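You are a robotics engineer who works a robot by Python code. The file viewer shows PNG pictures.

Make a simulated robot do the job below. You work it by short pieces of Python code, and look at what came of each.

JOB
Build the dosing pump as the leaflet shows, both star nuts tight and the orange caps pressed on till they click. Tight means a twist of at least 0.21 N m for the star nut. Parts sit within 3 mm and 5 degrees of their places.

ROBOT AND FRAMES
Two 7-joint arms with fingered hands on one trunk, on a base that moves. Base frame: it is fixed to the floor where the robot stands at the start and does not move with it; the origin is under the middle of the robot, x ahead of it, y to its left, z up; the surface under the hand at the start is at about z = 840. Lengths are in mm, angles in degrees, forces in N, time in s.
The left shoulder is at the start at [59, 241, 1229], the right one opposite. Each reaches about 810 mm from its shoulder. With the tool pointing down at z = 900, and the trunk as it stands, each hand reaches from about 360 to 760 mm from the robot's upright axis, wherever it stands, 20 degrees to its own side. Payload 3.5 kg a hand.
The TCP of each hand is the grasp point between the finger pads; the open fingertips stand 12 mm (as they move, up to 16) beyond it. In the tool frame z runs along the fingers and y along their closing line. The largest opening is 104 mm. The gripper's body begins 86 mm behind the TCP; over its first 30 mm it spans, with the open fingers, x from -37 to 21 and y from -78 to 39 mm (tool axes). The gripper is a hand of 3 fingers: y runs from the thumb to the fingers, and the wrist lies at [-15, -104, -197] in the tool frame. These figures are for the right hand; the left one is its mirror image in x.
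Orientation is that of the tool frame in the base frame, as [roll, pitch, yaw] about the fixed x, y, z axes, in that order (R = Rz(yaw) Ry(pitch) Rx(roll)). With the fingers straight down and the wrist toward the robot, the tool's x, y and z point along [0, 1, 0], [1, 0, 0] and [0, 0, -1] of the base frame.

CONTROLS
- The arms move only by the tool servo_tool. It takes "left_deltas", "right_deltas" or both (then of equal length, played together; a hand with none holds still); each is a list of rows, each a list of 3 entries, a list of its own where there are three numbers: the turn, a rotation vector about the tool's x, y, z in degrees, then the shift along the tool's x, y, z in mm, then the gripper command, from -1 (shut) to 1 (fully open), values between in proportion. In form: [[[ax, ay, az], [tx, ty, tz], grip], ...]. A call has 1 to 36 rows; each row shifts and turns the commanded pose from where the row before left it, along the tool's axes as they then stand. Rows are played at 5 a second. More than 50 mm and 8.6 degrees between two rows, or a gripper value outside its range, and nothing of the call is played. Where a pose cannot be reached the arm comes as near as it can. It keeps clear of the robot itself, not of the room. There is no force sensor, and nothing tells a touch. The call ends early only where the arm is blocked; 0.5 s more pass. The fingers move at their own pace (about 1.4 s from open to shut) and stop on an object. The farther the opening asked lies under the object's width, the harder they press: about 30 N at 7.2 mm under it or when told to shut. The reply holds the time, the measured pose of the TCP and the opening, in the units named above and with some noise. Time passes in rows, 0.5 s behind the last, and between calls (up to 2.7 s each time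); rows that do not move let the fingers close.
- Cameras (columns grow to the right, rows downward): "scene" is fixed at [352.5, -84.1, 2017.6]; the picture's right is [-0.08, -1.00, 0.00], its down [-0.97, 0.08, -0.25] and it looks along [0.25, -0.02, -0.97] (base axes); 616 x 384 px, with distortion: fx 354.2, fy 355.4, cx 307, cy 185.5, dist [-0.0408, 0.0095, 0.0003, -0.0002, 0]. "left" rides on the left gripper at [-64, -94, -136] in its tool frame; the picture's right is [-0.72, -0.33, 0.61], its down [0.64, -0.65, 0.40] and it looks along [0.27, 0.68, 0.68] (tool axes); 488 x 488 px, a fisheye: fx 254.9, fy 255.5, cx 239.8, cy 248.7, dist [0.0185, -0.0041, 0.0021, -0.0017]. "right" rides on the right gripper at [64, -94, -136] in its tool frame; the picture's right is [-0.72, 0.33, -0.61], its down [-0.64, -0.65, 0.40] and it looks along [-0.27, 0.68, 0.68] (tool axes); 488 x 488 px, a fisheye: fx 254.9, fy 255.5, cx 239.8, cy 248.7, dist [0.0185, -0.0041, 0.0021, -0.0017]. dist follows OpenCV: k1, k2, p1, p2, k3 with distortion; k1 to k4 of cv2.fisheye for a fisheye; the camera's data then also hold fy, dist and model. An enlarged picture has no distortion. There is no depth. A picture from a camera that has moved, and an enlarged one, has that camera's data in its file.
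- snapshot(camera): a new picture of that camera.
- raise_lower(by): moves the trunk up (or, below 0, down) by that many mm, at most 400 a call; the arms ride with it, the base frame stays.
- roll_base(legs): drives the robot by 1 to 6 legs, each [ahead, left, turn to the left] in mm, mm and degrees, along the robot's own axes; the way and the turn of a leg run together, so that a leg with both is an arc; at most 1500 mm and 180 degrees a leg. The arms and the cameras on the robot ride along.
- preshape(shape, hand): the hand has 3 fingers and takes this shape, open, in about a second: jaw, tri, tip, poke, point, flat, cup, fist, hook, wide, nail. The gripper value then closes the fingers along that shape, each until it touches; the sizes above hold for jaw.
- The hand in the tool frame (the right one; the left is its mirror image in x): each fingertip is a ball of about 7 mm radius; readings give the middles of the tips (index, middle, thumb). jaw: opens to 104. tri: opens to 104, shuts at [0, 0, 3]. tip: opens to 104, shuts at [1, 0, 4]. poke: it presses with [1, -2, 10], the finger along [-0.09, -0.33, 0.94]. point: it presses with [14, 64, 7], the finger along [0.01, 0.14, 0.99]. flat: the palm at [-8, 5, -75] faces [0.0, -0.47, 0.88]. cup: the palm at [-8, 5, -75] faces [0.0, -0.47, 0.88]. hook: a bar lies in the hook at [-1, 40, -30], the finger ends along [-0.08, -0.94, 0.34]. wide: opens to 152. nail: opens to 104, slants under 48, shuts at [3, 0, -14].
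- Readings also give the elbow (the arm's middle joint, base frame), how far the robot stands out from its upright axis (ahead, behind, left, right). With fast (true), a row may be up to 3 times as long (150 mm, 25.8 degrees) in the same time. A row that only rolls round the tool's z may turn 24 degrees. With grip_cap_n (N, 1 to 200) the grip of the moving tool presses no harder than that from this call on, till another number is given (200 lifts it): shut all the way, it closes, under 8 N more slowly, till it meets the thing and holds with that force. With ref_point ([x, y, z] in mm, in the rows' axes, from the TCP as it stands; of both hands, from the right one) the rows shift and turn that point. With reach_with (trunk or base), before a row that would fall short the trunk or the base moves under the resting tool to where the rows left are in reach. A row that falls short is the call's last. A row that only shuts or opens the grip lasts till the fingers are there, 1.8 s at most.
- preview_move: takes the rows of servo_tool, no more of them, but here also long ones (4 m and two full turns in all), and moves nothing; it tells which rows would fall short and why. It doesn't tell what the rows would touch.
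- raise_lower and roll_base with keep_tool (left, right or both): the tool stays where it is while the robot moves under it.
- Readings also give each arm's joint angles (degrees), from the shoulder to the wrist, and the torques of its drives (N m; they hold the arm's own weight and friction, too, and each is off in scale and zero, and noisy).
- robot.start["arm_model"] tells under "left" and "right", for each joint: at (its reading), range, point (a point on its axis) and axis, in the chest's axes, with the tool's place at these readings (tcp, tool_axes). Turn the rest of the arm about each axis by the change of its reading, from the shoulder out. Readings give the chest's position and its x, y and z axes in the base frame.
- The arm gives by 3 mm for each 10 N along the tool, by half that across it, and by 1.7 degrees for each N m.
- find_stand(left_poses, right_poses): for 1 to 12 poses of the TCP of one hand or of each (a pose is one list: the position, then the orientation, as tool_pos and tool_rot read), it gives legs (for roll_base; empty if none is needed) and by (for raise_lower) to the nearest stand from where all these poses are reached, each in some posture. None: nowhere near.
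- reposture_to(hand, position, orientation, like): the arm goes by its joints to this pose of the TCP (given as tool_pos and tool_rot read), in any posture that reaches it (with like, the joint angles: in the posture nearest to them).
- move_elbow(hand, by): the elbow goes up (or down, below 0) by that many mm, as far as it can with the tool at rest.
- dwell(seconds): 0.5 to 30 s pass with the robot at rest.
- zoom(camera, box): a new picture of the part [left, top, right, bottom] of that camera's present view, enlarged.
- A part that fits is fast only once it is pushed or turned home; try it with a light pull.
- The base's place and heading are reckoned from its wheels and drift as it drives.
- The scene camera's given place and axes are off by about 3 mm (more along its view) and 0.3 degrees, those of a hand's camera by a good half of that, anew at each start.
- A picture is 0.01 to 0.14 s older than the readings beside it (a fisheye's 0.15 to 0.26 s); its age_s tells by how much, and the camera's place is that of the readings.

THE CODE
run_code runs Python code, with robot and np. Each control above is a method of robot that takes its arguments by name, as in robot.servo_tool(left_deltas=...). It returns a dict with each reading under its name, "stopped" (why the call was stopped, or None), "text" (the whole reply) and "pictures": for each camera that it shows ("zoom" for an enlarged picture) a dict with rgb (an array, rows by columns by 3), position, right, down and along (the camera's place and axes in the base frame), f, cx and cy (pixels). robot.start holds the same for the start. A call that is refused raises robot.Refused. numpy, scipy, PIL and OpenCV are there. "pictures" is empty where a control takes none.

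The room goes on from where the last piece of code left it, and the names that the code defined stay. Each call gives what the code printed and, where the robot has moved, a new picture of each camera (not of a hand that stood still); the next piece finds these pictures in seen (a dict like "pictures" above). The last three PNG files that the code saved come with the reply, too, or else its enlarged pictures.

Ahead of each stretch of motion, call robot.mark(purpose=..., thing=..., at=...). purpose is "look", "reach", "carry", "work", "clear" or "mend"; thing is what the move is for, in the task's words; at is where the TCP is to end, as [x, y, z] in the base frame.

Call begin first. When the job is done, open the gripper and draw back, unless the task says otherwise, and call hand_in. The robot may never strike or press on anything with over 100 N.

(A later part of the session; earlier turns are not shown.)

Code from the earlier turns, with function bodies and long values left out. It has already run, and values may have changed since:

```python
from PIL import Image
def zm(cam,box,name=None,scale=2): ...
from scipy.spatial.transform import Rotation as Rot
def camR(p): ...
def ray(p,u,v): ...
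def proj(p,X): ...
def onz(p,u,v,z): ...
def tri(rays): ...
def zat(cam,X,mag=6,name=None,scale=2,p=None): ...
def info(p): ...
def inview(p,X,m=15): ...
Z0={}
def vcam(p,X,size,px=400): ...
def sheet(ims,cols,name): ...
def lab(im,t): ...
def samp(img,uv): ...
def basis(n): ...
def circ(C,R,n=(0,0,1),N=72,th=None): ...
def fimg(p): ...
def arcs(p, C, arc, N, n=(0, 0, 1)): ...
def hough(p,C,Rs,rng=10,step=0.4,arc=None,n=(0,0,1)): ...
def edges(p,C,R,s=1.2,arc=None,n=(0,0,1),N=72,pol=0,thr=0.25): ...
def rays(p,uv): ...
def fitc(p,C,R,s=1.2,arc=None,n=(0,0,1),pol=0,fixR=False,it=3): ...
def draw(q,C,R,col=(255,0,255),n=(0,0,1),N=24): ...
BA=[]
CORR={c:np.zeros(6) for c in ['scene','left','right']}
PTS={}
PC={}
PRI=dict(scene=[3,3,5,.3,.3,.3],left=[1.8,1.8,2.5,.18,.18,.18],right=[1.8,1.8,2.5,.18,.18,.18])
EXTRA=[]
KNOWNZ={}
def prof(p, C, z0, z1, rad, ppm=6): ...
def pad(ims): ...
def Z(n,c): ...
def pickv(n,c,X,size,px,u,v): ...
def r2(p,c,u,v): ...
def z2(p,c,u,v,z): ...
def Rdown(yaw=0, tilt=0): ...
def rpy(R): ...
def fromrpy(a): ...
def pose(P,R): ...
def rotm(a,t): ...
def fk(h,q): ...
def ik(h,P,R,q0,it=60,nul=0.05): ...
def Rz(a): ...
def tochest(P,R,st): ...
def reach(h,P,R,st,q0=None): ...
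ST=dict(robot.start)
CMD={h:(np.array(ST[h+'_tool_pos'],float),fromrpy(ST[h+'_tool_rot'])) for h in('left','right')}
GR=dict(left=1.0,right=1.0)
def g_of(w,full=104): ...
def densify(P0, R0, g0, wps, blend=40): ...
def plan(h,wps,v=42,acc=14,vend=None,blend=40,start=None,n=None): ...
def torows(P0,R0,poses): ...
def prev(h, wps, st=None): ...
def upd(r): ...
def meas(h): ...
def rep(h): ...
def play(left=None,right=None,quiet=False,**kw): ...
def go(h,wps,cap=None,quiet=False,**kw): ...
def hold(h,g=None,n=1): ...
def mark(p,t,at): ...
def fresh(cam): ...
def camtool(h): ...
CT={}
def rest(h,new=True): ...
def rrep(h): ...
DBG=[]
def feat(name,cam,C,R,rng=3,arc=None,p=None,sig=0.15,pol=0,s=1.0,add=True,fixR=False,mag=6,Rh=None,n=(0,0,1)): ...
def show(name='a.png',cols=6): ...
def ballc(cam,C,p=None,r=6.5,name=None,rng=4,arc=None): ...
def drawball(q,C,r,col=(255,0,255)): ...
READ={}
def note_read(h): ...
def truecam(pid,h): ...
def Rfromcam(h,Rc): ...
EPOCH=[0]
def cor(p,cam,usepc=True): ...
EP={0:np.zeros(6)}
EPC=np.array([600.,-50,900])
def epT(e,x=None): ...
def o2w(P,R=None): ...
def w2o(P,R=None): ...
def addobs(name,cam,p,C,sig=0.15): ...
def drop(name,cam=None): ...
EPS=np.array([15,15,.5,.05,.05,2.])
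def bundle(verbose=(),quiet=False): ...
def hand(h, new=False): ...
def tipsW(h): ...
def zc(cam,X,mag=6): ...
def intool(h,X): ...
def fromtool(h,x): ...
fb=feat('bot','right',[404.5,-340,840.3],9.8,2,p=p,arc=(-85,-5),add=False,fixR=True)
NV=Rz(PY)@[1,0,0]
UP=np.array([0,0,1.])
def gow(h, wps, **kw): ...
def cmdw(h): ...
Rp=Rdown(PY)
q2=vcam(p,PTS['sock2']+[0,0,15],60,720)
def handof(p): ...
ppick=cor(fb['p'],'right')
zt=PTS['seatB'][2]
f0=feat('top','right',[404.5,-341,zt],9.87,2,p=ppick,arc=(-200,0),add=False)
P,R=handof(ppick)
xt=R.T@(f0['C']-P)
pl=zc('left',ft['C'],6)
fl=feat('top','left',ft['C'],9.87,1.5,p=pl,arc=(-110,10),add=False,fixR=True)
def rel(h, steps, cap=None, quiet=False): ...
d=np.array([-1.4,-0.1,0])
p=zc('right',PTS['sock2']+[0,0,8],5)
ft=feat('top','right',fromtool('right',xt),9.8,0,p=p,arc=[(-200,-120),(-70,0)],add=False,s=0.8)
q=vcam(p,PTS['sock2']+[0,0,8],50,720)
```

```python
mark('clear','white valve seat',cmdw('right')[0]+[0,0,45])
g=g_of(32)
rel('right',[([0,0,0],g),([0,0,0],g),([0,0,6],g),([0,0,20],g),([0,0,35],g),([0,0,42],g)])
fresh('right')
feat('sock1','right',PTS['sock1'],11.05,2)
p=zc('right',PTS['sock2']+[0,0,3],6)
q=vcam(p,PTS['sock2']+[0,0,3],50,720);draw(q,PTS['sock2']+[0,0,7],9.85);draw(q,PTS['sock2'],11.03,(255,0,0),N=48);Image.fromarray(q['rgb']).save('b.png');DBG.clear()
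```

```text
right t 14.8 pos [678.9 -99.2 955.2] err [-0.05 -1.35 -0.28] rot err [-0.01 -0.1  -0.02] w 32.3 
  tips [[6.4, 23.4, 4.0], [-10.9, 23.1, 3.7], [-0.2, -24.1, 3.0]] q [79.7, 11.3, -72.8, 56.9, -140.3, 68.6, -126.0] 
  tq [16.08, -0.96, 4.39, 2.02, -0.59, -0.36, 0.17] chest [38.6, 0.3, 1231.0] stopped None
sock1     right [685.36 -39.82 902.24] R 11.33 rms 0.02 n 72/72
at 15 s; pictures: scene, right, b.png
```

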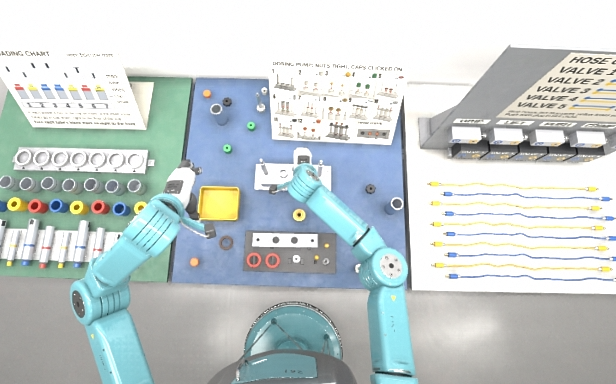

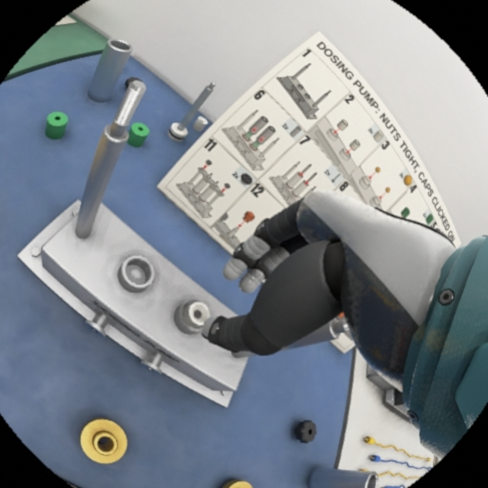

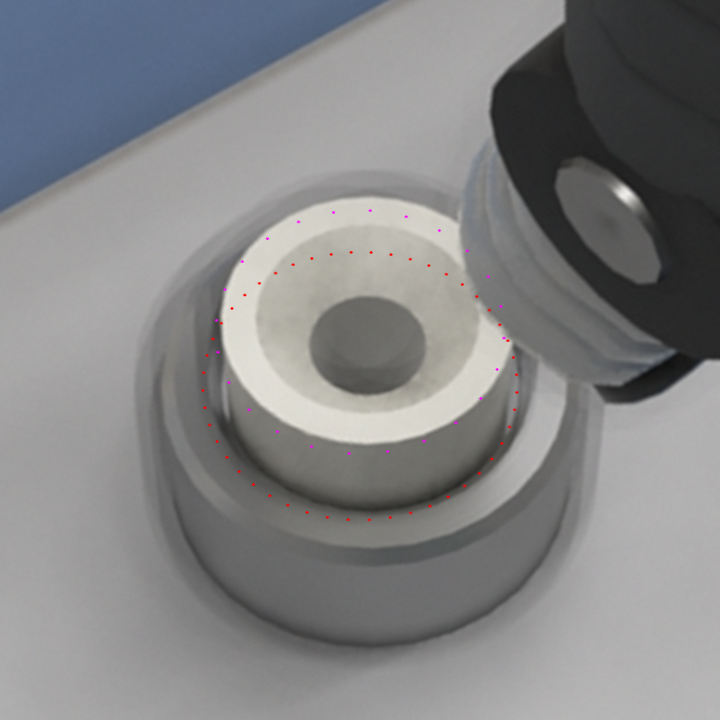

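```python
feat('seatA','scene',[1013,11,861],9.9,3,p=cor(Z0['seatA','scene'],'scene'))
feat('seatA','right',[1013,11,861],9.9,4)
feat('pistAtop','right',PTS['pistAtop'],2.9,2,add=False)
feat('cageB','right',PTS['cageB'],3.7,2);feat('cageA','right',PTS['cageA'],3.7,2);feat('glandA','right',PTS['glandA'],6.9,2);feat('nutB','right',PTS['nutB'],4.1,2)
bundle(['seatA','pistAtop','sock1','sock2']);show()
RA=Rdown(-57,9);SA=PTS['seatA']
for st in [(215,70,-45),(215,70,-40),(205,70,-45),(215,40,-45)]:
    print(st,prev('left',[([900,130,1150],Rdown(-50,9)),(SA+[-20,35,110],RA),(SA+[0,0,-3],RA),(SA+[-20,35,150],RA),([700,-35,1100],Rdown(-10,9)),([685,-40,915],Rdown(-10,9))],st)['text'].split('\n')[0])
    print(reach('left',SA,RA,st+(0,)),reach('left',[685,-40,915],Rdown(-10,9),st+(0,)))
for kw in [dict(left_poses=[pose(SA+[0,0,-3],RA),pose([685,-40,915],Rdown(-10,9))]),dict(left_poses=[pose([1000,200,900],Rdown(-20))]),dict(left_poses=[pose([980,150,900],Rdown(-20))])]:
    print(robot.find_stand(**kw)['text'])
```

```text
seatA     scene [1014.04   11.75  861.  ] R 10.07 rms 0.11 n 71/72
seatA     right [1015.49   12.13  861.  ] R 10.01 rms 0.15 n 71/72
pistAtop  right [953.63  29.6  951.15] R 3.23 rms 0.23 n 41/55
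cageB     right [803.4  154.49 862.24] R 3.78 rms 0.15 n 71/72
cageA     right [882.57  66.99 862.29] R 3.81 rms 0.11 n 72/72
glandA    right [547.34 -81.56 863.38] R 7.07 rms 0.12 n 72/72
nutB      right [ 618.15 -332.83  860.48] R 4.12 rms 0.12 n 72/72
scene [ 3.66  1.06 -0.44 -0.    0.16 -0.08] [1.7  1.86 1.81 0.09 0.08 0.07]
left [-0.85  1.23  1.16 -0.17  0.02  0.04] [1.29 1.28 1.55 0.1  0.09 0.1 ]
right [-0.52 -0.88 -1.    0.08  0.07  0.1 ] [1.28 1.2  1.46 0.06 0.08 0.07]
pistAtop [951.13  28.87 953.2 ] [1.64 1.26 1.79] [0.46 1.34 0.52]
seatA [1014.76   12.3   861.5 ] [1.61 1.27 1.76] [0.03 0.03]
sock1 [685.82 -39.55 903.55] [1.32 1.2  1.6 ] [0.11 0.07 0.14 0.08 0.03]
sock2 [679.34 -99.12 903.7 ] [1.29 1.18 1.6 ] [0.05 0.08 0.03]
last pose corr [-0.76  0.32  1.91  0.01 -0.03  0.  ]
(215, 70, -45) every row is in reach
(array([ 53.81,  49.39, -39.71,  40.3 ,  94.06, -42.7 , -47.18]), np.float64(2.492487541425508e-13), np.float64(38.298928213811145)) (array([  52.06,   51.33,  -74.52,  135.37,   12.6 , -110.14,  103.97]), np.float64(2.0945605343528375e-13), np.float64(4.863028615541111))
(215, 70, -40) every row is in reach
(array([ 63.07,  37.78, -39.18,  26.19,  90.54, -45.45, -55.19]), np.float64(1.7747172289320532e-13), np.float64(24.189998229121166)) (array([  55.04,   45.11,  -76.11,  131.08,   12.57, -108.85,  100.5 ]), np.float64(3.0380207655977593e-13), np.float64(6.153040912804201))
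(205, 70, -45) every row is in reach
(array([ 57.65,  45.95, -37.95,  31.65,  94.23, -44.86, -53.43]), np.float64(2.383560094580112e-13), np.float64(29.652588761197464)) (array([  51.81,   52.39,  -73.26,  134.29,   13.06, -108.19,  102.8 ]), np.float64(1.8403618209386514e-13), np.float64(6.812241467629505))
(215, 40, -45) left hand would fall short: row 5, 6 (row 5: joint 4 at its end (1 is at the shoulder); short by 40.0 mm and 6.0 degrees; another posture of the arm reaches the last pose; with reach_with the robot looks for a place from which the rows are in reach)
(array([ 50.32,  52.8 , -37.47,  42.36,  97.09, -43.53, -49.67]), np.float64(2.814405525379972e-13), np.float64(40.362443190040764)) (array([  47.7 ,   57.04,  -72.47,  140.05,   10.97, -108.57,  104.05]), np.float64(2.4863291511190926e-13), np.float64(3.949999015925414))
legs: None
by: None
legs: [[225.0, 75.0, 0.0], [0.0, 0.0, -60.0]]
by: 0.0
legs: [[225.0, 0.0, 0.0], [0.0, 0.0, -60.0]]
by: 0.0
at 15 s; pictures: scene, a.png
```

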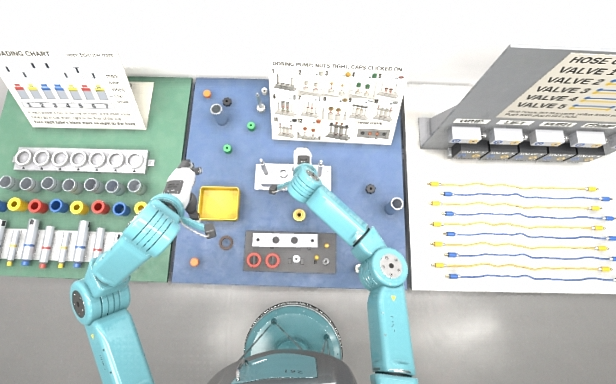

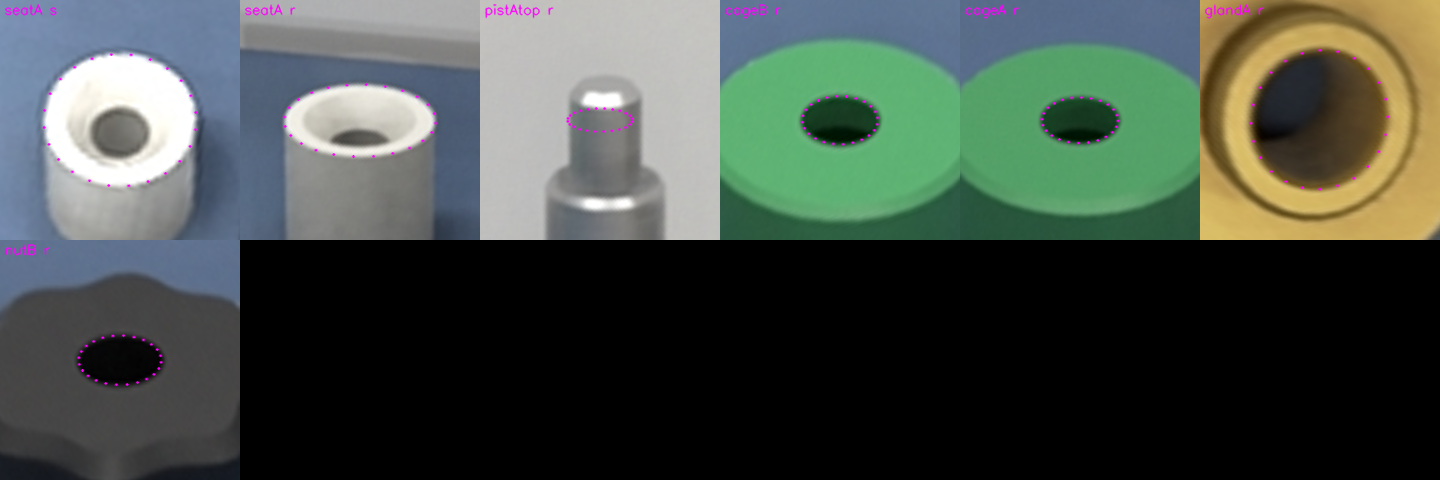

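```python
for pid,(P,R) in READ.items():
    if pid in PC:
        b=[b for b in BA if b['pid']==pid][0];o=b['o']+b['R']@PC[pid][:3]
        print(pid[0],'true-read',o-b['o'],'true-given',o-np.array(pid[1:]))
def ok(h,P,R,st,via=None):
    P=np.array(P,float);t=prev(h,(via or [])+[(P+[0,0,120],R),(P,R)],st)['text'].split('\n')[0]
    return 'ok' if t.startswith('every') else t[t.find('('):][:70]
TL=[('s1',[686,-40,915],-6,9),('s2',[679,-99,915],-6,0),('cageA',[880,65,858],-15,0),('cageB',[802,151,858],0,0),('barA',[916,170,920],0,0),('ring1',[416,75,856],-90,0),('ring2',[410,15,856],-90,0),('ring1b',[416,75,856],-50,0),('capB',[424,266,856],-50,0),('w1',[410,-62,850],-80,0)]
TR=[('ball1',[409,-127,852],0,0),('ball1b',[409,-127,852],40,0),('ball2',[445,-163,852],0,0),('s1',[686,-40,915],-6,0),('s2',[679,-99,915],-6,0),('ring2',[410,15,856],50,0),('ring1',[416,75,856],60,0),('pistB',[362,-262,940],30,0),('bridge',[470,-30,862],-6,0),('w1',[410,-62,850],30,0)]
for st in [(117,-66,-20,0),(100,-30,-20,0)]:
    print(st)
    for h,T in(('left',TL),('right',TR)):
        for n,P,y,t in T:print('  ',h,n,ok(h,P,Rdown(y,t),st))
```

```text
right true-read [-0.28 -0.16 -0.45] true-given [ 1.32  0.34 -0.45]
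left true-read [-0.01  0.08 -0.02] true-given [-0.84 -0.62  1.22]
right true-read [-0.01  0.11  0.9 ] true-given [0.36 1.22 2.41]
right true-read [-0.11 -0.14 -0.35] true-given [ 0.95 -0.85 -0.39]
right true-read [-0.41  0.45  1.81] true-given [0.68 0.24 1.22]
right true-read [ 0.83 -0.27 -1.89] true-given [ 1.35  1.73 -1.59]
(117, -66, -20, 0)
   left s1 ok
   left s2 ok
   left cageA ok
   left cageB ok
   left barA ok
   left ring1 (row 1: joint 4 at its end (1 is at the shoulder); short by 158.0 mm a
   left ring2 (row 1: joint 4 at its end (1 is at the shoulder); short by 141.0 mm a
   left ring1b (row 1: joint 4 at its end (1 is at the shoulder); short by 198.0 mm a
   left capB (row 1: joint 4 at its end (1 is at the shoulder); short by 271.0 mm a
   left w1 (row 1: joint 4 at its end (1 is at the shoulder); short by 115.0 mm a
   right ball1 (row 1: the arm would meet the robot's body; short by 26.0 mm and 2.0 
   right ball1b (row 1: the arm would meet the robot's body; short by 30.0 mm and 5.0 
   right ball2 ok
   right s1 (row 1: the arm would meet the other arm; short by 87.0 mm and 5.0 deg
   right s2 (row 1: the arm would meet the other arm; short by 14.0 mm and 1.0 deg
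   right ring2 (row 1: the arm would meet the robot's body; short by 66.0 mm and 10.0
   right ring1 (row 1: the arm would meet the robot's body; short by 33.0 mm and 5.0 
   right pistB (row 1: joint 4 at its end (1 is at the shoulder); short by 59.0 mm an
   right bridge ok
   right w1 (row 1: the arm would meet the robot's body; short by 57.0 mm and 7.0 
(100, -30, -20, 0)
   left s1 ok
   left s2 ok
   left cageA ok
   left cageB ok
   left barA ok
   left ring1 (row 1: joint 4 at its end (1 is at the shoulder); short by 121.0 mm a
   left ring2 (row 1: joint 4 at its end (1 is at the shoulder); short by 96.0 mm an
   left ring1b (row 1: joint 4 at its end (1 is at the shoulder); short by 167.0 mm a
   left capB (row 1: joint 4 at its end (1 is at the shoulder); short by 238.0 mm a
   left w1 (row 1: joint 4 at its end (1 is at the shoulder); short by 53.0 mm an
   right ball1 (row 2: the arm would meet the robot's body; short by 116.0 mm and 0.0
   right ball1b ok
   right ball2 ok
   right s1 (row 1: the arm would meet the other arm; short by 61.0 mm and 4.0 deg
   right s2 ok
   right ring2 (row 1: the arm would meet the robot's body; short by 33.0 mm and 6.0 
   right ring1 (row 2: the arm would meet the robot's body; short by 114.0 mm and 0.0
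   right pistB (row 1: joint 4 at its end (1 is at the shoulder); short by 27.0 mm an
   right bridge ok
   right w1 (row 1: the arm would meet the robot's body; short by 28.0 mm and 4.0
at 15 s; pictures: scene
```

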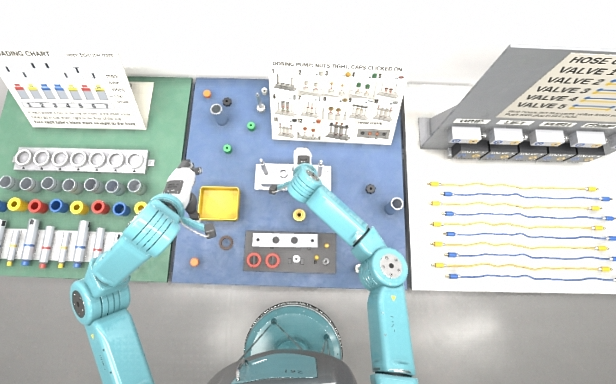

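```python
PN=np.array([.7,.7,.7,.05,.05,.05])
def twist(st):
    b=ST['robot x, y, heading'];tgt=w2o([st[0],st[1],900])
    th=np.radians(st[2]-EP[EPOCH[0]][5]-b[2]);d=(Rz(-b[2])@(tgt-[b[0],b[1],900]))[:2]
    if abs(th)>1e-3:
        a,c=np.sin(th)/th,(1-np.cos(th))/th;d=np.linalg.solve([[a,-c],[c,a]],d)
    return [float(d[0]),float(d[1]),float(np.degrees(th))]
def roll(st):
    leg=twist(st);b0=np.array(ST['robot x, y, heading']);m0={h:meas(h) for h in CMD}
    r=robot.roll_base(legs=[leg]);upd(r);b1=np.array(ST['robot x, y, heading']);Rb=Rz(b1[2]-b0[2])
    for h in CMD:
        P,R=CMD[h];CMD[h]=(Rb@(P-[b0[0],b0[1],0])+[b1[0],b1[1],0],Rb@R)
    e=max(EP)+1;EP[e]=EP[EPOCH[0]].copy();EPOCH[0]=e
    print('leg',np.round(leg,1),'->',b1,r['stopped'])
    for h in CMD:rep(h)
    return r
def forstand(P,R,st):
    # world pose wanted after the base has reached st -> pose to take now (odometry frame)
    b=ST['robot x, y, heading'];Rb=Rz(b[2]-st[2]);return Rb@(np.array(P,float)-[st[0],st[1],0])+[b[0],b[1],0],Rb@R
F1=(208,45,-45)
Pl,Rl=forstand([925,115,1200],Rdown(-52,9),F1)
wr=[(CMD['right'][0]-NV*110+UP*40,Rp),([440,-220,1090],Rdown(15))]
print(Pl,prev('right',wr)['text'],prev('left',[(Pl,Rl)])['text'])
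mark('reach','second white valve seat',SA)
pr_=plan('right',wr);pl_=plan('left',[(Pl,Rl,g_of(50))])
n=max(len(pr_),len(pl_));play(left=plan('left',[(Pl,Rl,g_of(50))],n=n),right=plan('right',wr,n=n))
r=roll(F1)
```

```text
[ 454.68  558.48 1200.  ] every row is in reach
right fingertips at the last pose, as now bent (base frame): [[461.0, -209.0, 1086.0], [465.0, -225.0, 1086.0], [417.0, -227.0, 1087.0]] every row is in reach
left fingertips at the last pose, as now bent (base frame): [[511.0, 546.0, 1206.0], [514.0, 562.0, 1206.0], [397.0, 565.0, 1189.0]]
left t 18.1 pos [ 455.1  559.3 1199.7] err [ 0.42  0.82 -0.3 ] rot err [-0.1   0.01 -0.2 ] w 49.6 
  tips [[-6.5, 31.5, 3.6], [10.4, 32.6, 3.7], [-0.1, -33.0, 2.9]] q [79.7, 89.8, -43.7, 85.9, 96.1, -74.4, -10.4] 
  tq [6.94, 4.25, 6.53, -0.73, 0.22, 0.47, 0.08] chest [40.6, 0.3, 1229.3] stopped None
right t 18.1 pos [ 438.4 -218.6 1089.3] err [-1.6  1.4 -0.7] rot err [ 0.08 -0.29 -0.1 ] w 32.3 
  tips [[6.4, 23.4, 4.0], [-10.9, 23.1, 3.7], [-0.2, -24.1, 3.0]] q [79.2, 62.3, -56.9, 132.2, -113.1, 84.9, -129.7] 
  tq [9.13, 0.62, 5.42, -0.45, -0.55, -0.32, 0.14] chest [40.6, 0.3, 1229.3] stopped None
leg [179.7 124.3 -45.3] -> [206.9  46.1 -44.4] None
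left t 20.9 pos [ 923.1  128.  1199.5] err [-0.03  4.4  -0.5 ] rot err [ 0.14 -0.02  0.2 ] w 49.4 
  tips [[-6.0, 31.5, 5.2], [10.4, 32.6, 3.7], [-0.1, -33.0, 2.9]] q [79.7, 89.9, -43.7, 86.1, 96.1, -74.4, -10.3] 
  tq [5.97, 4.94, 6.34, -0.96, 0.3, 0.55, 0.01] chest [234.2, 20.9, 1229.8] stopped None
right t 20.9 pos [ 365.7 -415.5 1089.8] err [ 0.58  3.91 -0.2 ] rot err [-0.01 -0.22  0.2 ] w 32.3 
  tips [[6.4, 23.4, 4.0], [-10.9, 23.1, 3.7], [-0.2, -24.1, 3.0]] q [79.2, 62.3, -56.9, 132.1, -113.0, 84.9, -129.7] 
  tq [9.53, 0.42, 5.33, -0.21, -0.59, -0.39, 0.16] chest [234.2, 20.9, 1229.8] stopped None
at 21 s; pictures: scene, right, left
```

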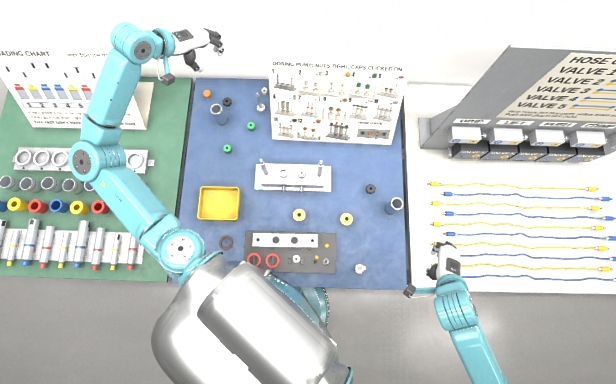

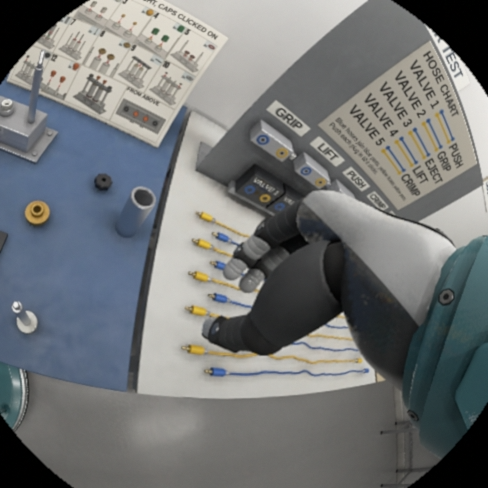

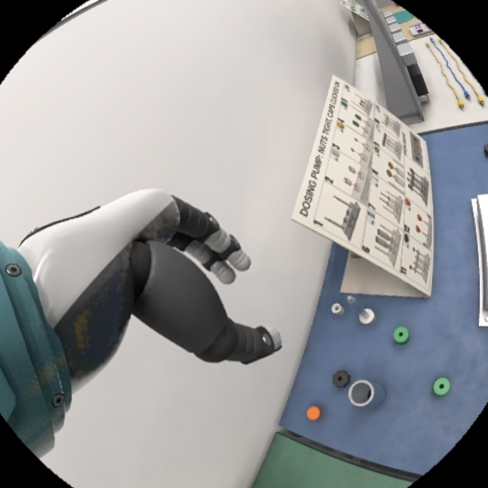

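```python
def resync(h,e=np.zeros(3),w=np.zeros(3)):
    P,R=meas(h);CMD[h]=(P-e,Rot.from_rotvec(-np.radians(w)).as_matrix()@R)
resync('left',Rz(-45)@[0.42,0.82,-0.3]);resync('right',Rz(-45)@[-1.0,0.8,-0.5],Rz(-45)@[0.05,-0.2,0])
def roll(st):
    leg=twist(st);b0=np.array(ST['robot x, y, heading']);er={h:(meas(h)[0]-CMD[h][0],np.degrees(Rot.from_matrix(meas(h)[1]@CMD[h][1].T).as_rotvec())) for h in CMD}
    r=robot.roll_base(legs=[leg]);upd(r);b1=np.array(ST['robot x, y, heading']);Rb=Rz(b1[2]-b0[2])
    for h in CMD:resync(h,Rb@er[h][0],Rb@er[h][1])
    e=max(EP)+1;EP[e]=EP[EPOCH[0]].copy();EPOCH[0]=e
    print('leg',np.round(leg,1),'->',b1,r['stopped'])
    return r
for c in('left','right','scene'):fresh(c)
feat('cageA','left',PTS['cageA'],3.75,12);feat('cageB','left',PTS['cageB'],3.75,12);feat('nutA','left',PTS['nutA'],4.1,12);feat('seatA','left',PTS['seatA'],9.9,12);feat('barrelA','left',PTS['barrelA'],20,12,sig=0.4)
feat('nutB','right',PTS['nutB'],4.1,12);feat('glandB','right',PTS['glandB'],20,12,arc=(-100,100));feat('pistBtop','right',PTS['pistBtop'],2.7,12)
show()
_=zm('scene',[140,10,240,90],'b.png');pw=zm('left',[270,190,440,360],'c.png')
```

```text
cageA     left  [882.94  69.92 864.59] R 3.78 rms 0.12 n 72/72
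cageB     left  [804.32 155.33 864.47] R 3.45 rms 0.21 n 67/72
nutA      left  [984.9  154.43 861.2 ] R 4.23 rms 0.07 n 72/72
seatA     left  [1018.27   17.09  861.5 ] R 9.91 rms 0.07 n 72/72
barrelA   left  [917.76 175.84 934.36] R 19.53 rms 0.14 n 48/69
nutB      right [ 626.15 -323.41  861.33] R 4.06 rms 0.10 n 72/72
glandB    right [ 529.59 -231.57  856.29] R 20.11 rms 0.06 n 40/40
pistBtop  right [ 367.15 -257.77  955.13] R 2.79 rms 0.04 n 69/72
at 21 s; pictures: a.png, b.png, c.png
```

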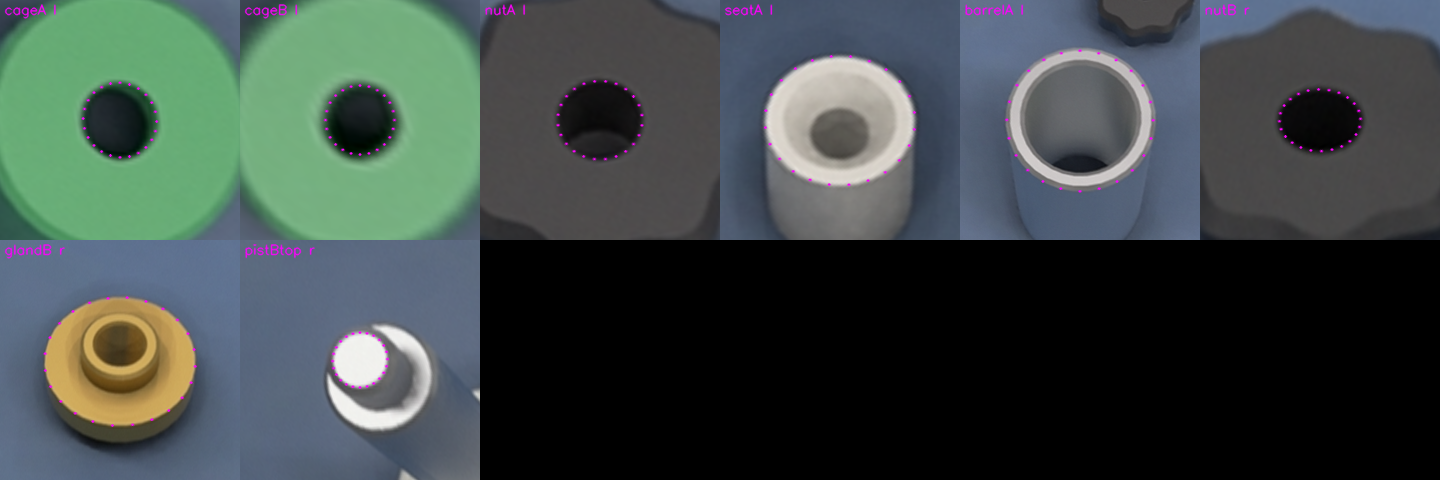

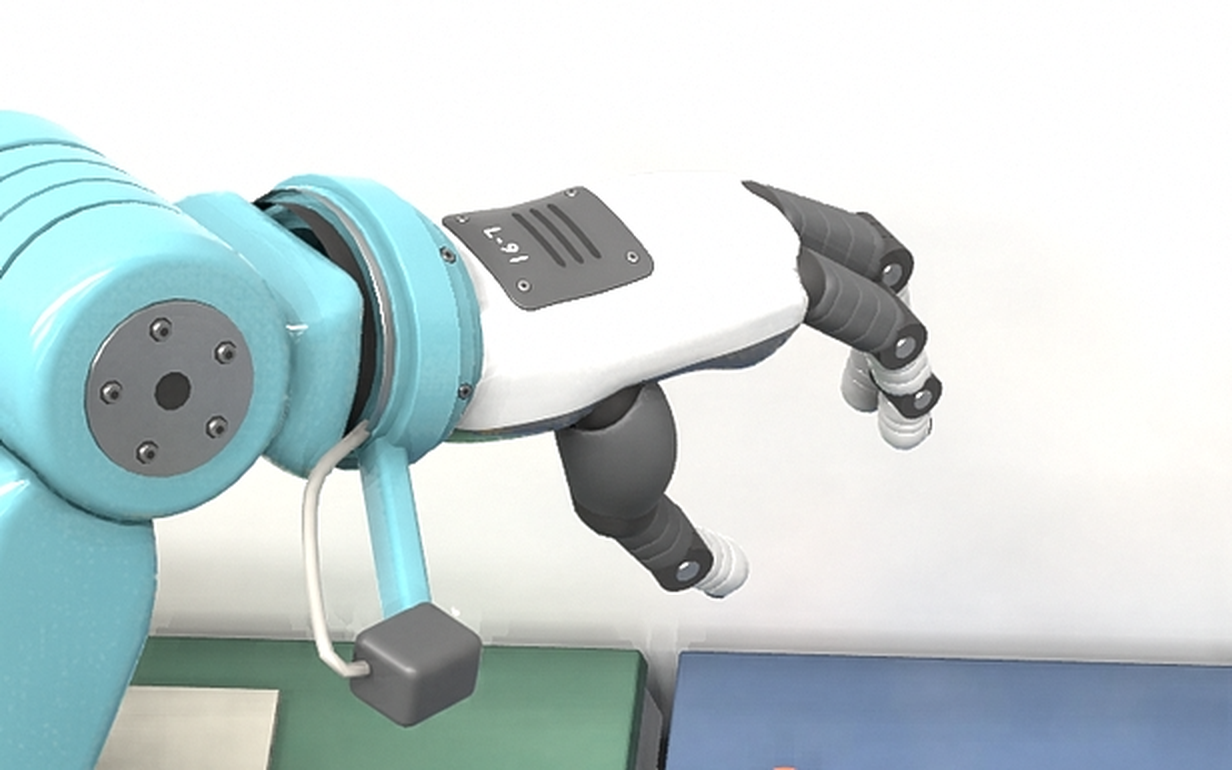

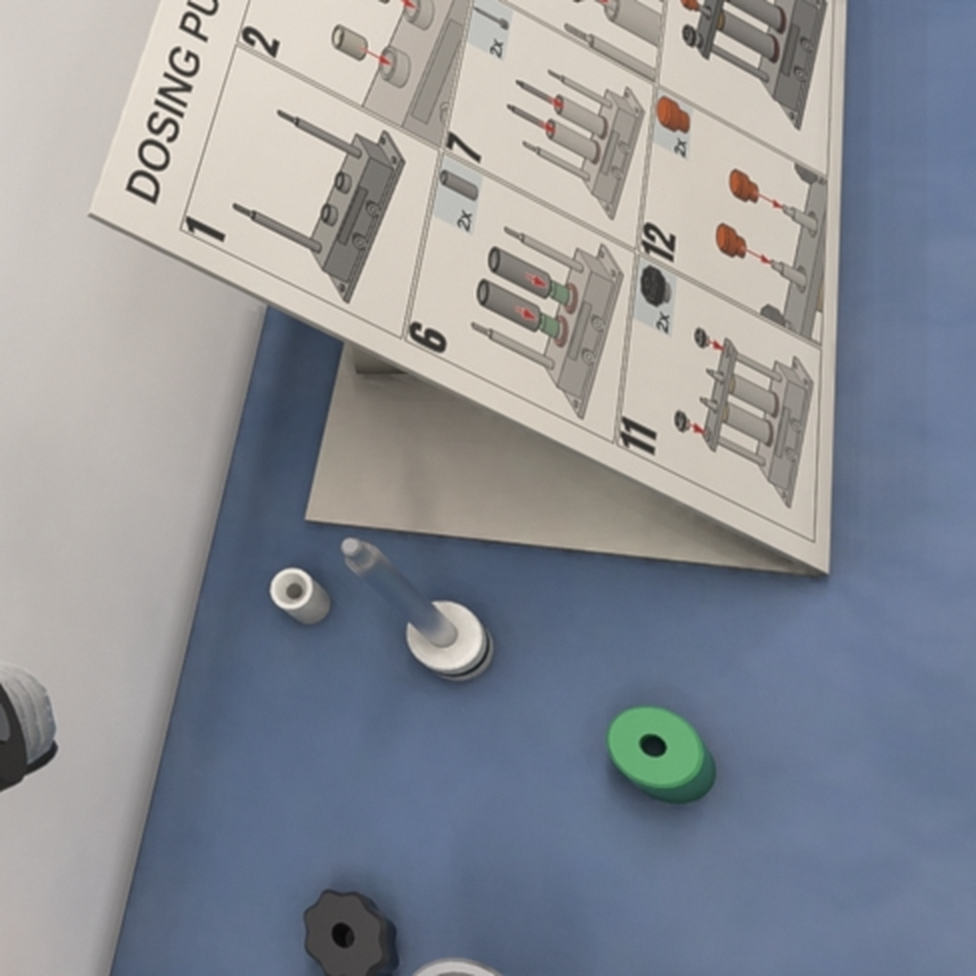

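```python
bundle(['seatA','cageA','cageB','nutA','barrelA','pistAtop'])
pw=cor(pw,'left')
print('edge',z2(pw,'left',265,310,841),z2(pw,'left',110,970,841),'plate',z2(pw,'left',306,520,843),z2(pw,'left',828,573,843),'prop',z2(pw,'left',355,372,843))
def chestIK(h,P,R,q0=None):
    P,R=w2o(P,R);C=np.array(ST['chest position']);CR=np.array(ST['chest axes']).T
    return ik(h,CR.T@(P-C),CR.T@R,ST[h+'_joint angles'] if q0 is None else q0)
SA=PTS['seatA']
for y,t in[(-57,9),(-55,6),(-50,6),(-50,3),(-60,9),(-60,12)]:
    R=Rdown(y,t);q,e,m=chestIK('left',SA+[0,0,-2],R)
    print(y,t,q,round(e,1),prev('left',gow('left',[(SA+[-15,25,120],R),(SA+[0,0,-2],R)]))['text'].split('\n')[0][:150])
print(hand('left')[0])
```

```text
scene [ 3.07  0.99 -0.23  0.01  0.24 -0.1 ] [1.74 1.82 1.94 0.09 0.08 0.08]
left [-0.53  1.05  1.07 -0.14  0.08  0.01] [1.32 1.28 1.59 0.1  0.09 0.1 ]
right [ 0.22 -0.52 -0.93  0.07  0.13  0.06] [1.26 1.21 1.49 0.07 0.08 0.08]
epoch [-2.68 -3.7  -0.16  0.01  0.01 -0.31] [1.05 1.11 0.44 0.05 0.05 0.06]
barrelA [915.58 169.83 934.73] [1.54 1.37 1.76] [0.43 0.26 0.11 0.38]
cageA [879.86  64.55 864.91] [1.43 1.3  1.65] [0.1  0.05 0.03 0.01 0.02 0.02]
cageB [801.89 150.34 864.76] [1.44 1.34 1.62] [0.12 0.05 0.03 0.01 0.06 0.02]
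nutA [982.08 148.37 861.74] [1.56 1.4  1.77] [0.1  0.03 0.05 0.03]
pistAtop [950.86  27.78 953.64] [1.6 1.3 1.8] [0.46 1.37 0.52]
seatA [1014.55   11.08  861.88] [1.52 1.32 1.75] [0.04 0.03 0.03]
last pose corr [-0.01  0.16  0.28 -0.01  0.01 -0.01]
edge [1054.64 -162.8   841.  ] [1091.52  185.89  841.  ] plate [1018.97  -31.04  843.  ] [828.68  -7.89 843.  ] prop [1000.09 -113.22  843.  ]
-57 9 [ 58.78  49.83 -48.3   32.49 106.03 -43.04 -56.21] 0.0 every row is in reach
-55 6 [ 60.71  49.47 -50.86  32.62 101.35 -43.46 -49.61] 0.0 every row is in reach
-50 6 [ 59.06  52.51 -54.28  40.17  97.18 -38.45 -36.78] 0.0 every row is in reach
-50 3 [ 61.77  50.25 -54.49  36.05  94.32 -42.21 -36.48] 0.0 every row is in reach
-60 9 [ 61.47  46.89 -46.28  24.91 107.29 -47.41 -64.49] 0.0 every row is in reach
-60 12 [ 58.21  48.53 -44.43  28.45 110.82 -45.31 -66.28] 0.0 every row is in reach
[ 921.41  122.66 1199.25]
at 21 s; pictures: scene
```

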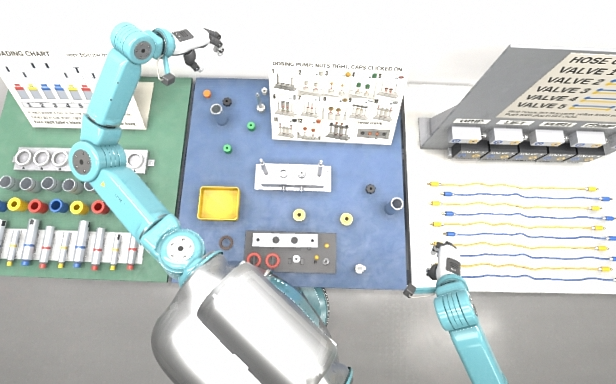

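```python
RA=Rdown(-57,7);offL=np.array([2,0.5,0.])
G=SA+[0,0,-2]-RA@offL
wps=[(G+[-22,34,150],RA,g_of(42)),(G+[-4,6,70],RA,g_of(38)),(G+[-1,1.5,38],RA,g_of(38))]
go('left',gow('left',wps),vend=5);
fresh('left');fresh('scene')
feat('seatA','left',SA,9.9,3,arc=(-50,170));feat('cageA','left',PTS['cageA'],3.75,3,add=False)
_=zm('scene',[225,50,305,110],'b.png');show()
```

```text
left t 23.9 pos [1014.1   19.2  897.6] err [ 0.17  1.34 -0.42] rot err [-0.29 -0.07  0.09] w 38.1 
  tips [[-6.5, 26.3, 3.8], [10.6, 26.2, 3.1], [0.2, -26.4, 3.3]] q [61.0, 55.9, -52.5, 43.0, 101.7, -44.8, -44.5] 
  tq [12.28, 7.8, 4.88, 0.56, 0.45, 0.35, 0.08] chest [234.2, 20.9, 1229.8] stopped None
seatA     left  [1012.47   13.54  861.88] R 9.76 rms 0.03 n 43/44
cageA     left  [878.69  66.35 864.91] R 3.68 rms 0.17 n 72/72
at 24 s; pictures: scene, left, b.png, a.png
```

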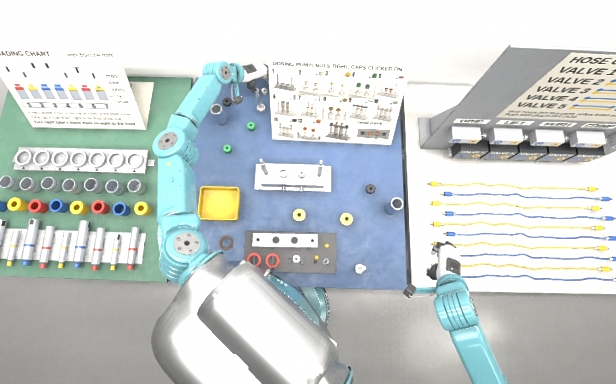

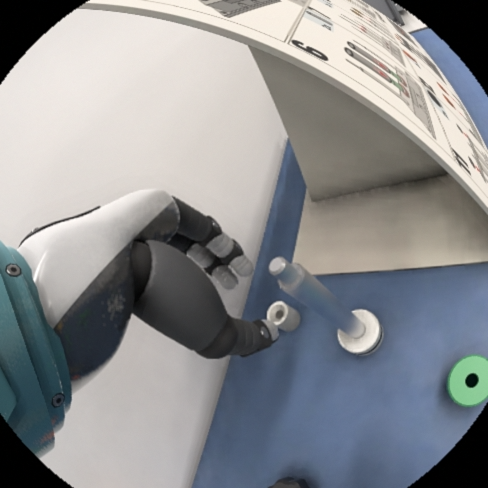

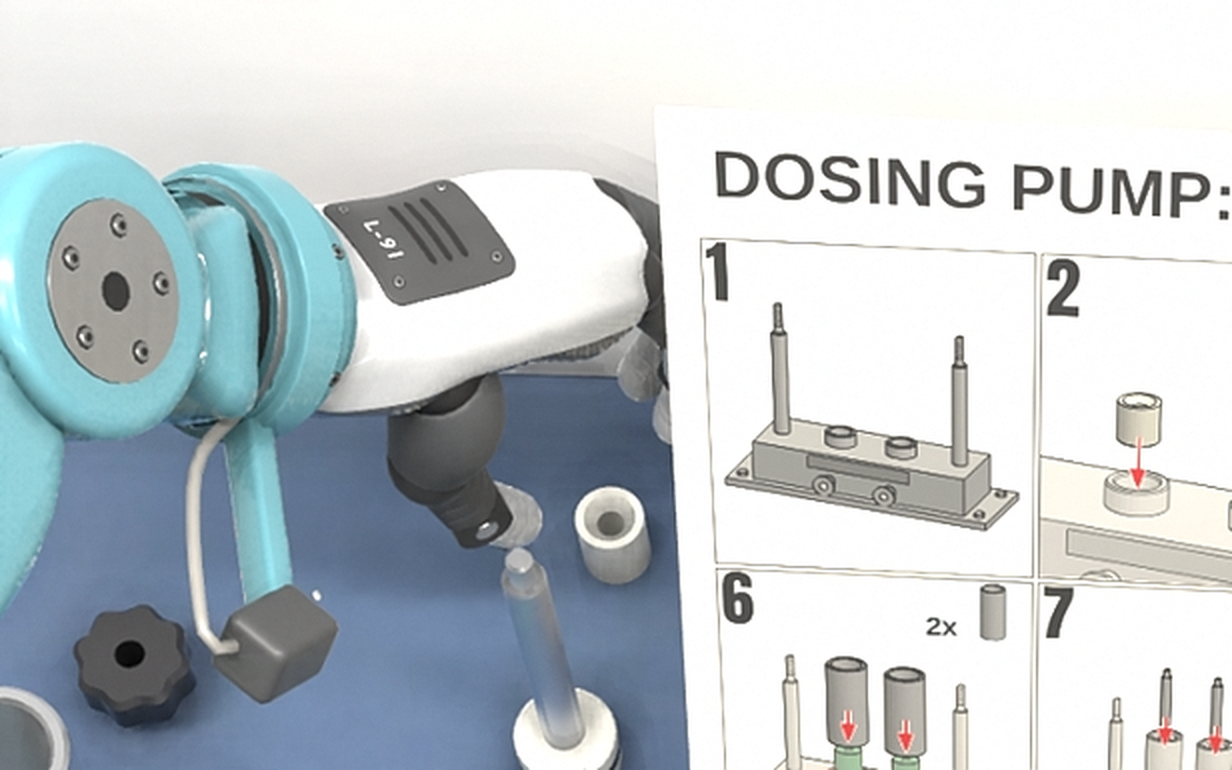

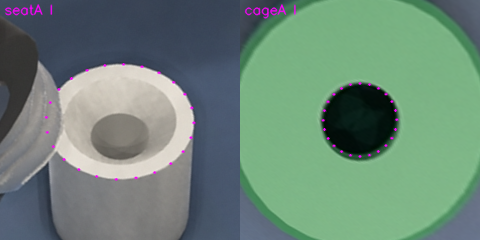

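```python
BA[:]=[b for b in BA if b['name']!='pistAtop']
feat('pistAtop','left',PTS['pistAtop'],2.7,3)
feat('pistAtop','scene',PTS['pistAtop']+[0,0,0.5],2.8,1.5,s=0.7)
feat('cageA','left',PTS['cageA'],3.8,2)
bundle(['seatA','pistAtop'])
for C in tipsW('left'):
    p=zc('left',C);q=vcam(p,C,30,240);drawball(q,C,7);DBG.append(q['rgb'])
print(hand('left')[0],cmdw('left')[0],intool('left',PTS['seatA']))
show()
```

```text
pistAtop  left  [950.03  28.58 953.64] R 2.78 rms 0.10 n 56/63
pistAtop  scene [950.87  27.44 954.14] R 3.56 rms 0.16 n 69/72
cageA     left  [878.69  66.35 864.91] R 3.68 rms 0.14 n 68/72
scene [ 2.96  0.2  -0.64 -0.07  0.21 -0.1 ] [1.73 1.76 1.91 0.08 0.08 0.08]
left [-0.68  0.88  1.   -0.24  0.08  0.09] [1.3  1.24 1.58 0.09 0.08 0.09]
right [-0.39 -0.57 -1.38  0.04  0.07  0.05] [1.22 1.18 1.48 0.07 0.07 0.08]
epoch [-2.9  -4.3  -0.21  0.01 -0.01 -0.34] [1.01 1.07 0.42 0.05 0.05 0.06]
pistAtop [949.5   28.1  955.24] [1.35 1.2  1.58] [0.08 0.08]
seatA [1014.     11.96  861.15] [1.39 1.24 1.62] [0.03 0.03 0.06 0.1 ]
last pose corr [-0.47 -0.47  0.41  0.02 -0.02  0.02]
[1012.16   11.91  897.79] [1011.42   11.11  897.88] [ 1.63 -3.78 36.46]
at 24 s; pictures: a.png
```

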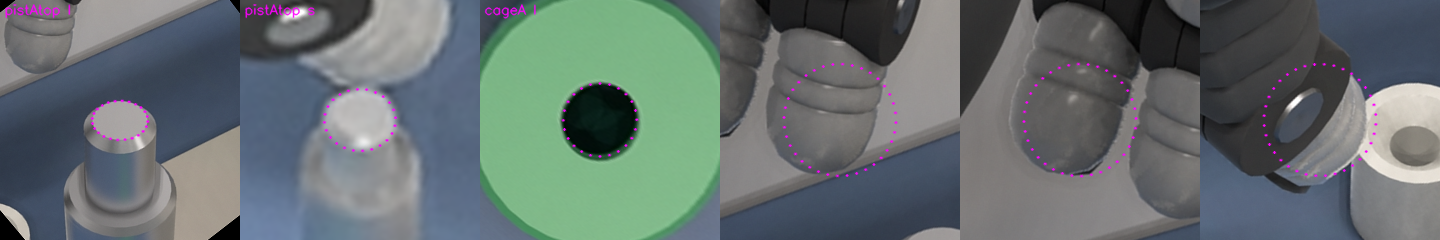

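```python
_arcs0=arcs
def arcs(p,C,arc,N,n=(0,0,1)):
    e1,e2,nn=basis(n);d=np.array(p['position'])-np.array(C)
    if np.linalg.norm(d-nn*(d@nn))<0.2*np.linalg.norm(d) and abs(nn[2])<0.97: d=np.array([0,0,-1.])
    a0=np.arctan2(d@e2,d@e1)
    if arc is None: return np.linspace(0,2*np.pi,N,endpoint=False)
    if np.ndim(arc)==1: arc=[arc]
    return np.concatenate([a0+np.radians(np.linspace(a,b,max(6,int(N*(b-a)/360)))) for a,b in arc])
TIPOBS=[]
def tipobs(h,which=(0,1)):
    T=tipsW(h)
    for i in which:
        p=zc(h,T[i]);f=ballc(h,T[i],p,r=6.9,rng=3,arc=(-100,100))
        d=camR(p).T@(f['C']-p['position']);TIPOBS.append((h,np.array(ST[h+'_fingertips'][i],float),d/np.linalg.norm(d)))
def tipres(cc):
    out=[]
    for h,X,d in TIPOBS:
        t=cc[['scene','left','right'].index(h)];o=CT[h][0]+CT[h][1]@t[:3]
        out+=list(np.cross(X-o,CT[h][1]@Rot.from_rotvec(np.radians(t[3:])).apply(d))/0.8)
    return out
def bundle(verbose=(),quiet=False):
    names=sorted({b['name'] for b in BA});names=[n for n in names if sum(b['name']==n for b in BA)>1 or n in KNOWNZ]
    B=[b for b in BA if b['name'] in names];eps=sorted(EP)
    pids=sorted({b['pid'] for b in B if b['cam']!='scene'},key=str);cams=['scene','left','right']
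    ni=np.array([names.index(b['name']) for b in B]);ci=np.array([cams.index(b['cam']) for b in B]);pi=np.array([pids.index(b['pid']) if b['cam']!='scene' else len(pids) for b in B]);ei=np.array([eps.index(b['ep']) for b in B])
    O=np.array([b['o'] for b in B]);RR=np.array([b['R'] for b in B]);D=np.array([b['d'] for b in B]);sg=np.array([b['sig'] for b in B])
    X0=np.array([PTS.get(n,np.mean([b['X'] for b in B if b['name']==n],0)) for n in names])
    x=np.r_[np.concatenate([CORR[c] for c in cams]),np.concatenate([PC.get(p,np.zeros(6)) for p in pids]),np.concatenate([EP[e] for e in eps]),X0.ravel()]
    pr=np.concatenate([PRI[c] for c in cams]);a=18;b_=a+6*len(pids);c_=b_+6*len(eps)
    es=np.array([EPS if e else EPS*1e-4 for e in eps]);nb=len(B)
    def resobs(t,ee,X):
        Re=Rot.from_rotvec(np.radians(ee[:,3:]))
        o=Re.apply(O+np.einsum('nij,nj->ni',RR,t[:,:3])-EPC)+EPC+ee[:,:3];d=Re.apply(np.einsum('nij,nj->ni',RR,Rot.from_rotvec(np.radians(t[:,3:])).apply(D)))
        return np.cross(X-o,d)
    def split(x):
        cc=x[:18].reshape(3,6);pc=np.r_[x[a:b_].reshape(-1,6),np.zeros((1,6))];return cc[ci]+pc[pi],x[b_:c_].reshape(-1,6)[ei],x[c_:].reshape(-1,3)[ni]
    def resex(x):
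        X=x[c_:].reshape(-1,3);ex=[(X[names.index(n)][2]-z)/s for n,(z,s) in KNOWNZ.items() if n in names];P=dict(zip(names,X))
        for f in EXTRA:
            try: ex+=list(np.atleast_1d(f(P)))
            except KeyError: pass
        return np.array(ex,float)
    ps=np.r_[pr,np.tile(PN,len(pids)),es.ravel()];rows=np.arange(3*nb).reshape(nb,3);hm=pi<len(pids)
    for it in range(7):
        t,ee,X=split(x);e0=resobs(t,ee,X);J=np.zeros((3*nb,len(x)))
        for k in range(6):
            dk=np.eye(6)[k]*1e-4;g=(resobs(t+dk,ee,X)-e0)/1e-4/sg[:,None]
            J[rows,(6*ci+k)[:,None]]=g;J[rows[hm],(a+6*pi[hm]+k)[:,None]]=g[hm]
            J[rows,(b_+6*ei+k)[:,None]]=(resobs(t,ee+dk,X)-e0)/1e-4/sg[:,None]
            if k<3:J[rows,(c_+3*ni+k)[:,None]]=(resobs(t,ee,X+dk[:3])-e0)/1e-4/sg[:,None]
        r0=e0/sg[:,None];w=np.repeat(1/(1+(np.linalg.norm(r0,axis=1)/2.5)**2),3) if it else np.ones(3*nb)
        A=(J.T*w)@J;g=(J.T*w)@r0.ravel();ii=np.arange(c_);A[ii,ii]+=1/ps**2;g[:c_]+=x[:c_]/ps**2
        rt=np.array(tipres(x[:18].reshape(3,6)))
        if len(rt):
            Jt=np.stack([(np.array(tipres((x[:18]+np.eye(18)[k]*1e-4).reshape(3,6)))-rt)/1e-4 for k in range(18)],1);A[:18,:18]+=Jt.T@Jt;g[:18]+=Jt.T@rt
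        rx=resex(x)
        if len(rx):
            Jx=np.stack([(resex(x+np.eye(1,len(x),k)[0]*1e-4)-rx)/1e-4 for k in range(c_,len(x))],1);A[c_:,c_:]+=Jx.T@Jx;g[c_:]+=Jx.T@rx
        A+=1e-8*np.eye(len(x));x=x-np.linalg.solve(A,g)
    sd=np.sqrt(np.diag(np.linalg.inv(A)))
    for i,c in enumerate(cams):
        CORR[c]=x[6*i:6*i+6]
        if not quiet:print(c,CORR[c],sd[6*i:6*i+6])
    for i,p in enumerate(pids):PC[p]=x[a+6*i:a+6+6*i]
    for i,e in enumerate(eps):EP[e]=x[b_+6*i:b_+6+6*i]*(e>0)
    if EPOCH[0]:print('epoch',EP[EPOCH[0]])
    e=np.linalg.norm(resobs(*split(x)),axis=1)
    for i,n in enumerate(names):
        k=c_+3*i;PTS[n]=x[k:k+3]
        if verbose is True or n in verbose:print(n,PTS[n],sd[k:k+3],e[ni==i][-6:])
    bad=[(B[i]['name'],B[i]['cam'],round(float(e[i]),2)) for i in range(len(B)) if e[i]>3.5*sg[i]]
    if bad:print('bad',bad)
    lp=BA[-1]['pid']
    if lp in PC:print('last pose corr',PC[lp])
tipobs('left');tipobs('right')
bundle(['seatA','pistAtop','sock1']);print(np.array(tipres([CORR[c] for c in('scene','left','right')])).reshape(-1,3)*0.8)
print(hand('left')[0],cmdw('left')[0],intool('left',PTS['seatA']))
show()
```

```text
ball      left  [1022.6   -11.9   897.44] R 6.76 rms 0.09 n 33/40
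ball      left  [1036.28   -2.79  898.03] R 6.70 rms 0.14 n 34/40
ball      right [ 384.39 -424.67 1085.44] R 6.92 rms 0.13 n 39/40
ball      right [ 376.04 -439.38 1085.82] R 6.77 rms 0.14 n 30/39
scene [ 3.65 -0.11  0.62 -0.07  0.22 -0.07] [1.59 1.64 1.36 0.08 0.08 0.07]
left [ 0.31 -0.43  1.69 -0.23  0.09  0.13] [0.56 0.56 1.28 0.08 0.08 0.08]
right [-0.08 -0.06 -0.52  0.02  0.08  0.07] [0.54 0.54 1.21 0.07 0.07 0.07]
epoch [-2.26 -4.   -0.26  0.01 -0.01 -0.34]
pistAtop [949.62  26.91 954.88] [1.13 0.71 1.13] [0.07 0.07]
seatA [1014.1    10.75  860.8 ] [1.16 0.77 1.15] [0.03 0.03 0.06 0.1 ]
sock1 [685.56 -40.87 903.16] [0.97 0.58 1.1 ] [0.11 0.04 0.13 0.02 0.03]
last pose corr [-0.59 -0.4   0.42  0.02 -0.02  0.02]
[[ 0.24  0.5  -0.53]
 [ 0.26 -0.05 -0.1 ]
 [-0.03 -0.27  0.22]
 [-0.39  0.03 -0.24]]
[1012.91   12.3   897.76] [1012.06   11.43  897.81] [ 0.22 -2.84 36.91]
at 24 s; pictures: a.png
```

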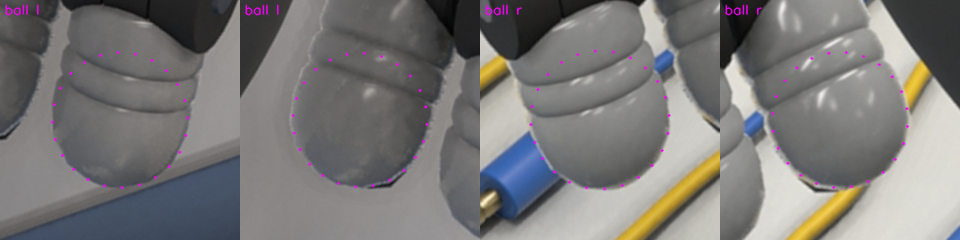

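```python
GC=dict(left=np.array([2,0.4,3.7]),right=np.array([-2,0.4,3.7]))
def cmdfor(h,P,k=1.0):
    # world TCP target -> world command, allowing for the present offset between hand and command
    return np.array(P,float)-k*(hand(h)[0]-cmdw(h)[0])
def descend_grip(h,P,R,cap,v=14,g=-1,k=0.7):
    Pc=cmdfor(h,P,k);w=gow(h,[(Pc+[0,0,14],R),(Pc,R)])
    ps=plan(h,w,v=v,acc=8,vend=3);return play(**{h:ps+[(ps[-1][0],ps[-1][1],g)]},grip_cap_n=cap)
def view(h,C,size=50,circles=(),name='b.png',mag=5,tips=False,save=True,px=720):
    p=zc(h,C,mag);q=vcam(p,C,size,px)
    for c in circles:draw(q,c[0],c[1],c[2] if len(c)>2 else (255,0,255),N=36)
    if tips:
        for T in tipsW(h):drawball(q,T,7,(0,0,255))
    if save:Image.fromarray(q['rgb']).save(name)
    return p if save else q['rgb']
SA=PTS['seatA'].copy()
descend_grip('left',SA-[0,0,5.4]-RA@GC['left'],RA,8)
fresh('left')
feat('pistAtop','left',PTS['pistAtop'],2.7,2,add=False)
p=view('left',SA-[0,0,8],50,[(SA,9.85),(SA-[0,0,20],9.9,(0,255,0))],tips=True);show()
```

```text
left t 27.0 pos [1012.6   17.   858.6] err [-0.64  0.82 -0.67] rot err [-0.16 -0.12  0.06] w 12.9 
  tips [[-6.8, 9.6, 4.0], [11.0, 12.5, 4.1], [0.2, -15.5, 2.0]] q [59.0, 50.5, -49.8, 34.3, 103.9, -43.4, -52.7] 
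  tq [11.7, 7.23, 4.43, 0.2, 0.57, 0.28, -0.02] chest [234.2, 20.8, 1229.7] stopped None
pistAtop  left  [948.03  27.72 954.88] R 2.65 rms 0.07 n 65/66
at 27 s; pictures: scene, left, b.png, a.png
```

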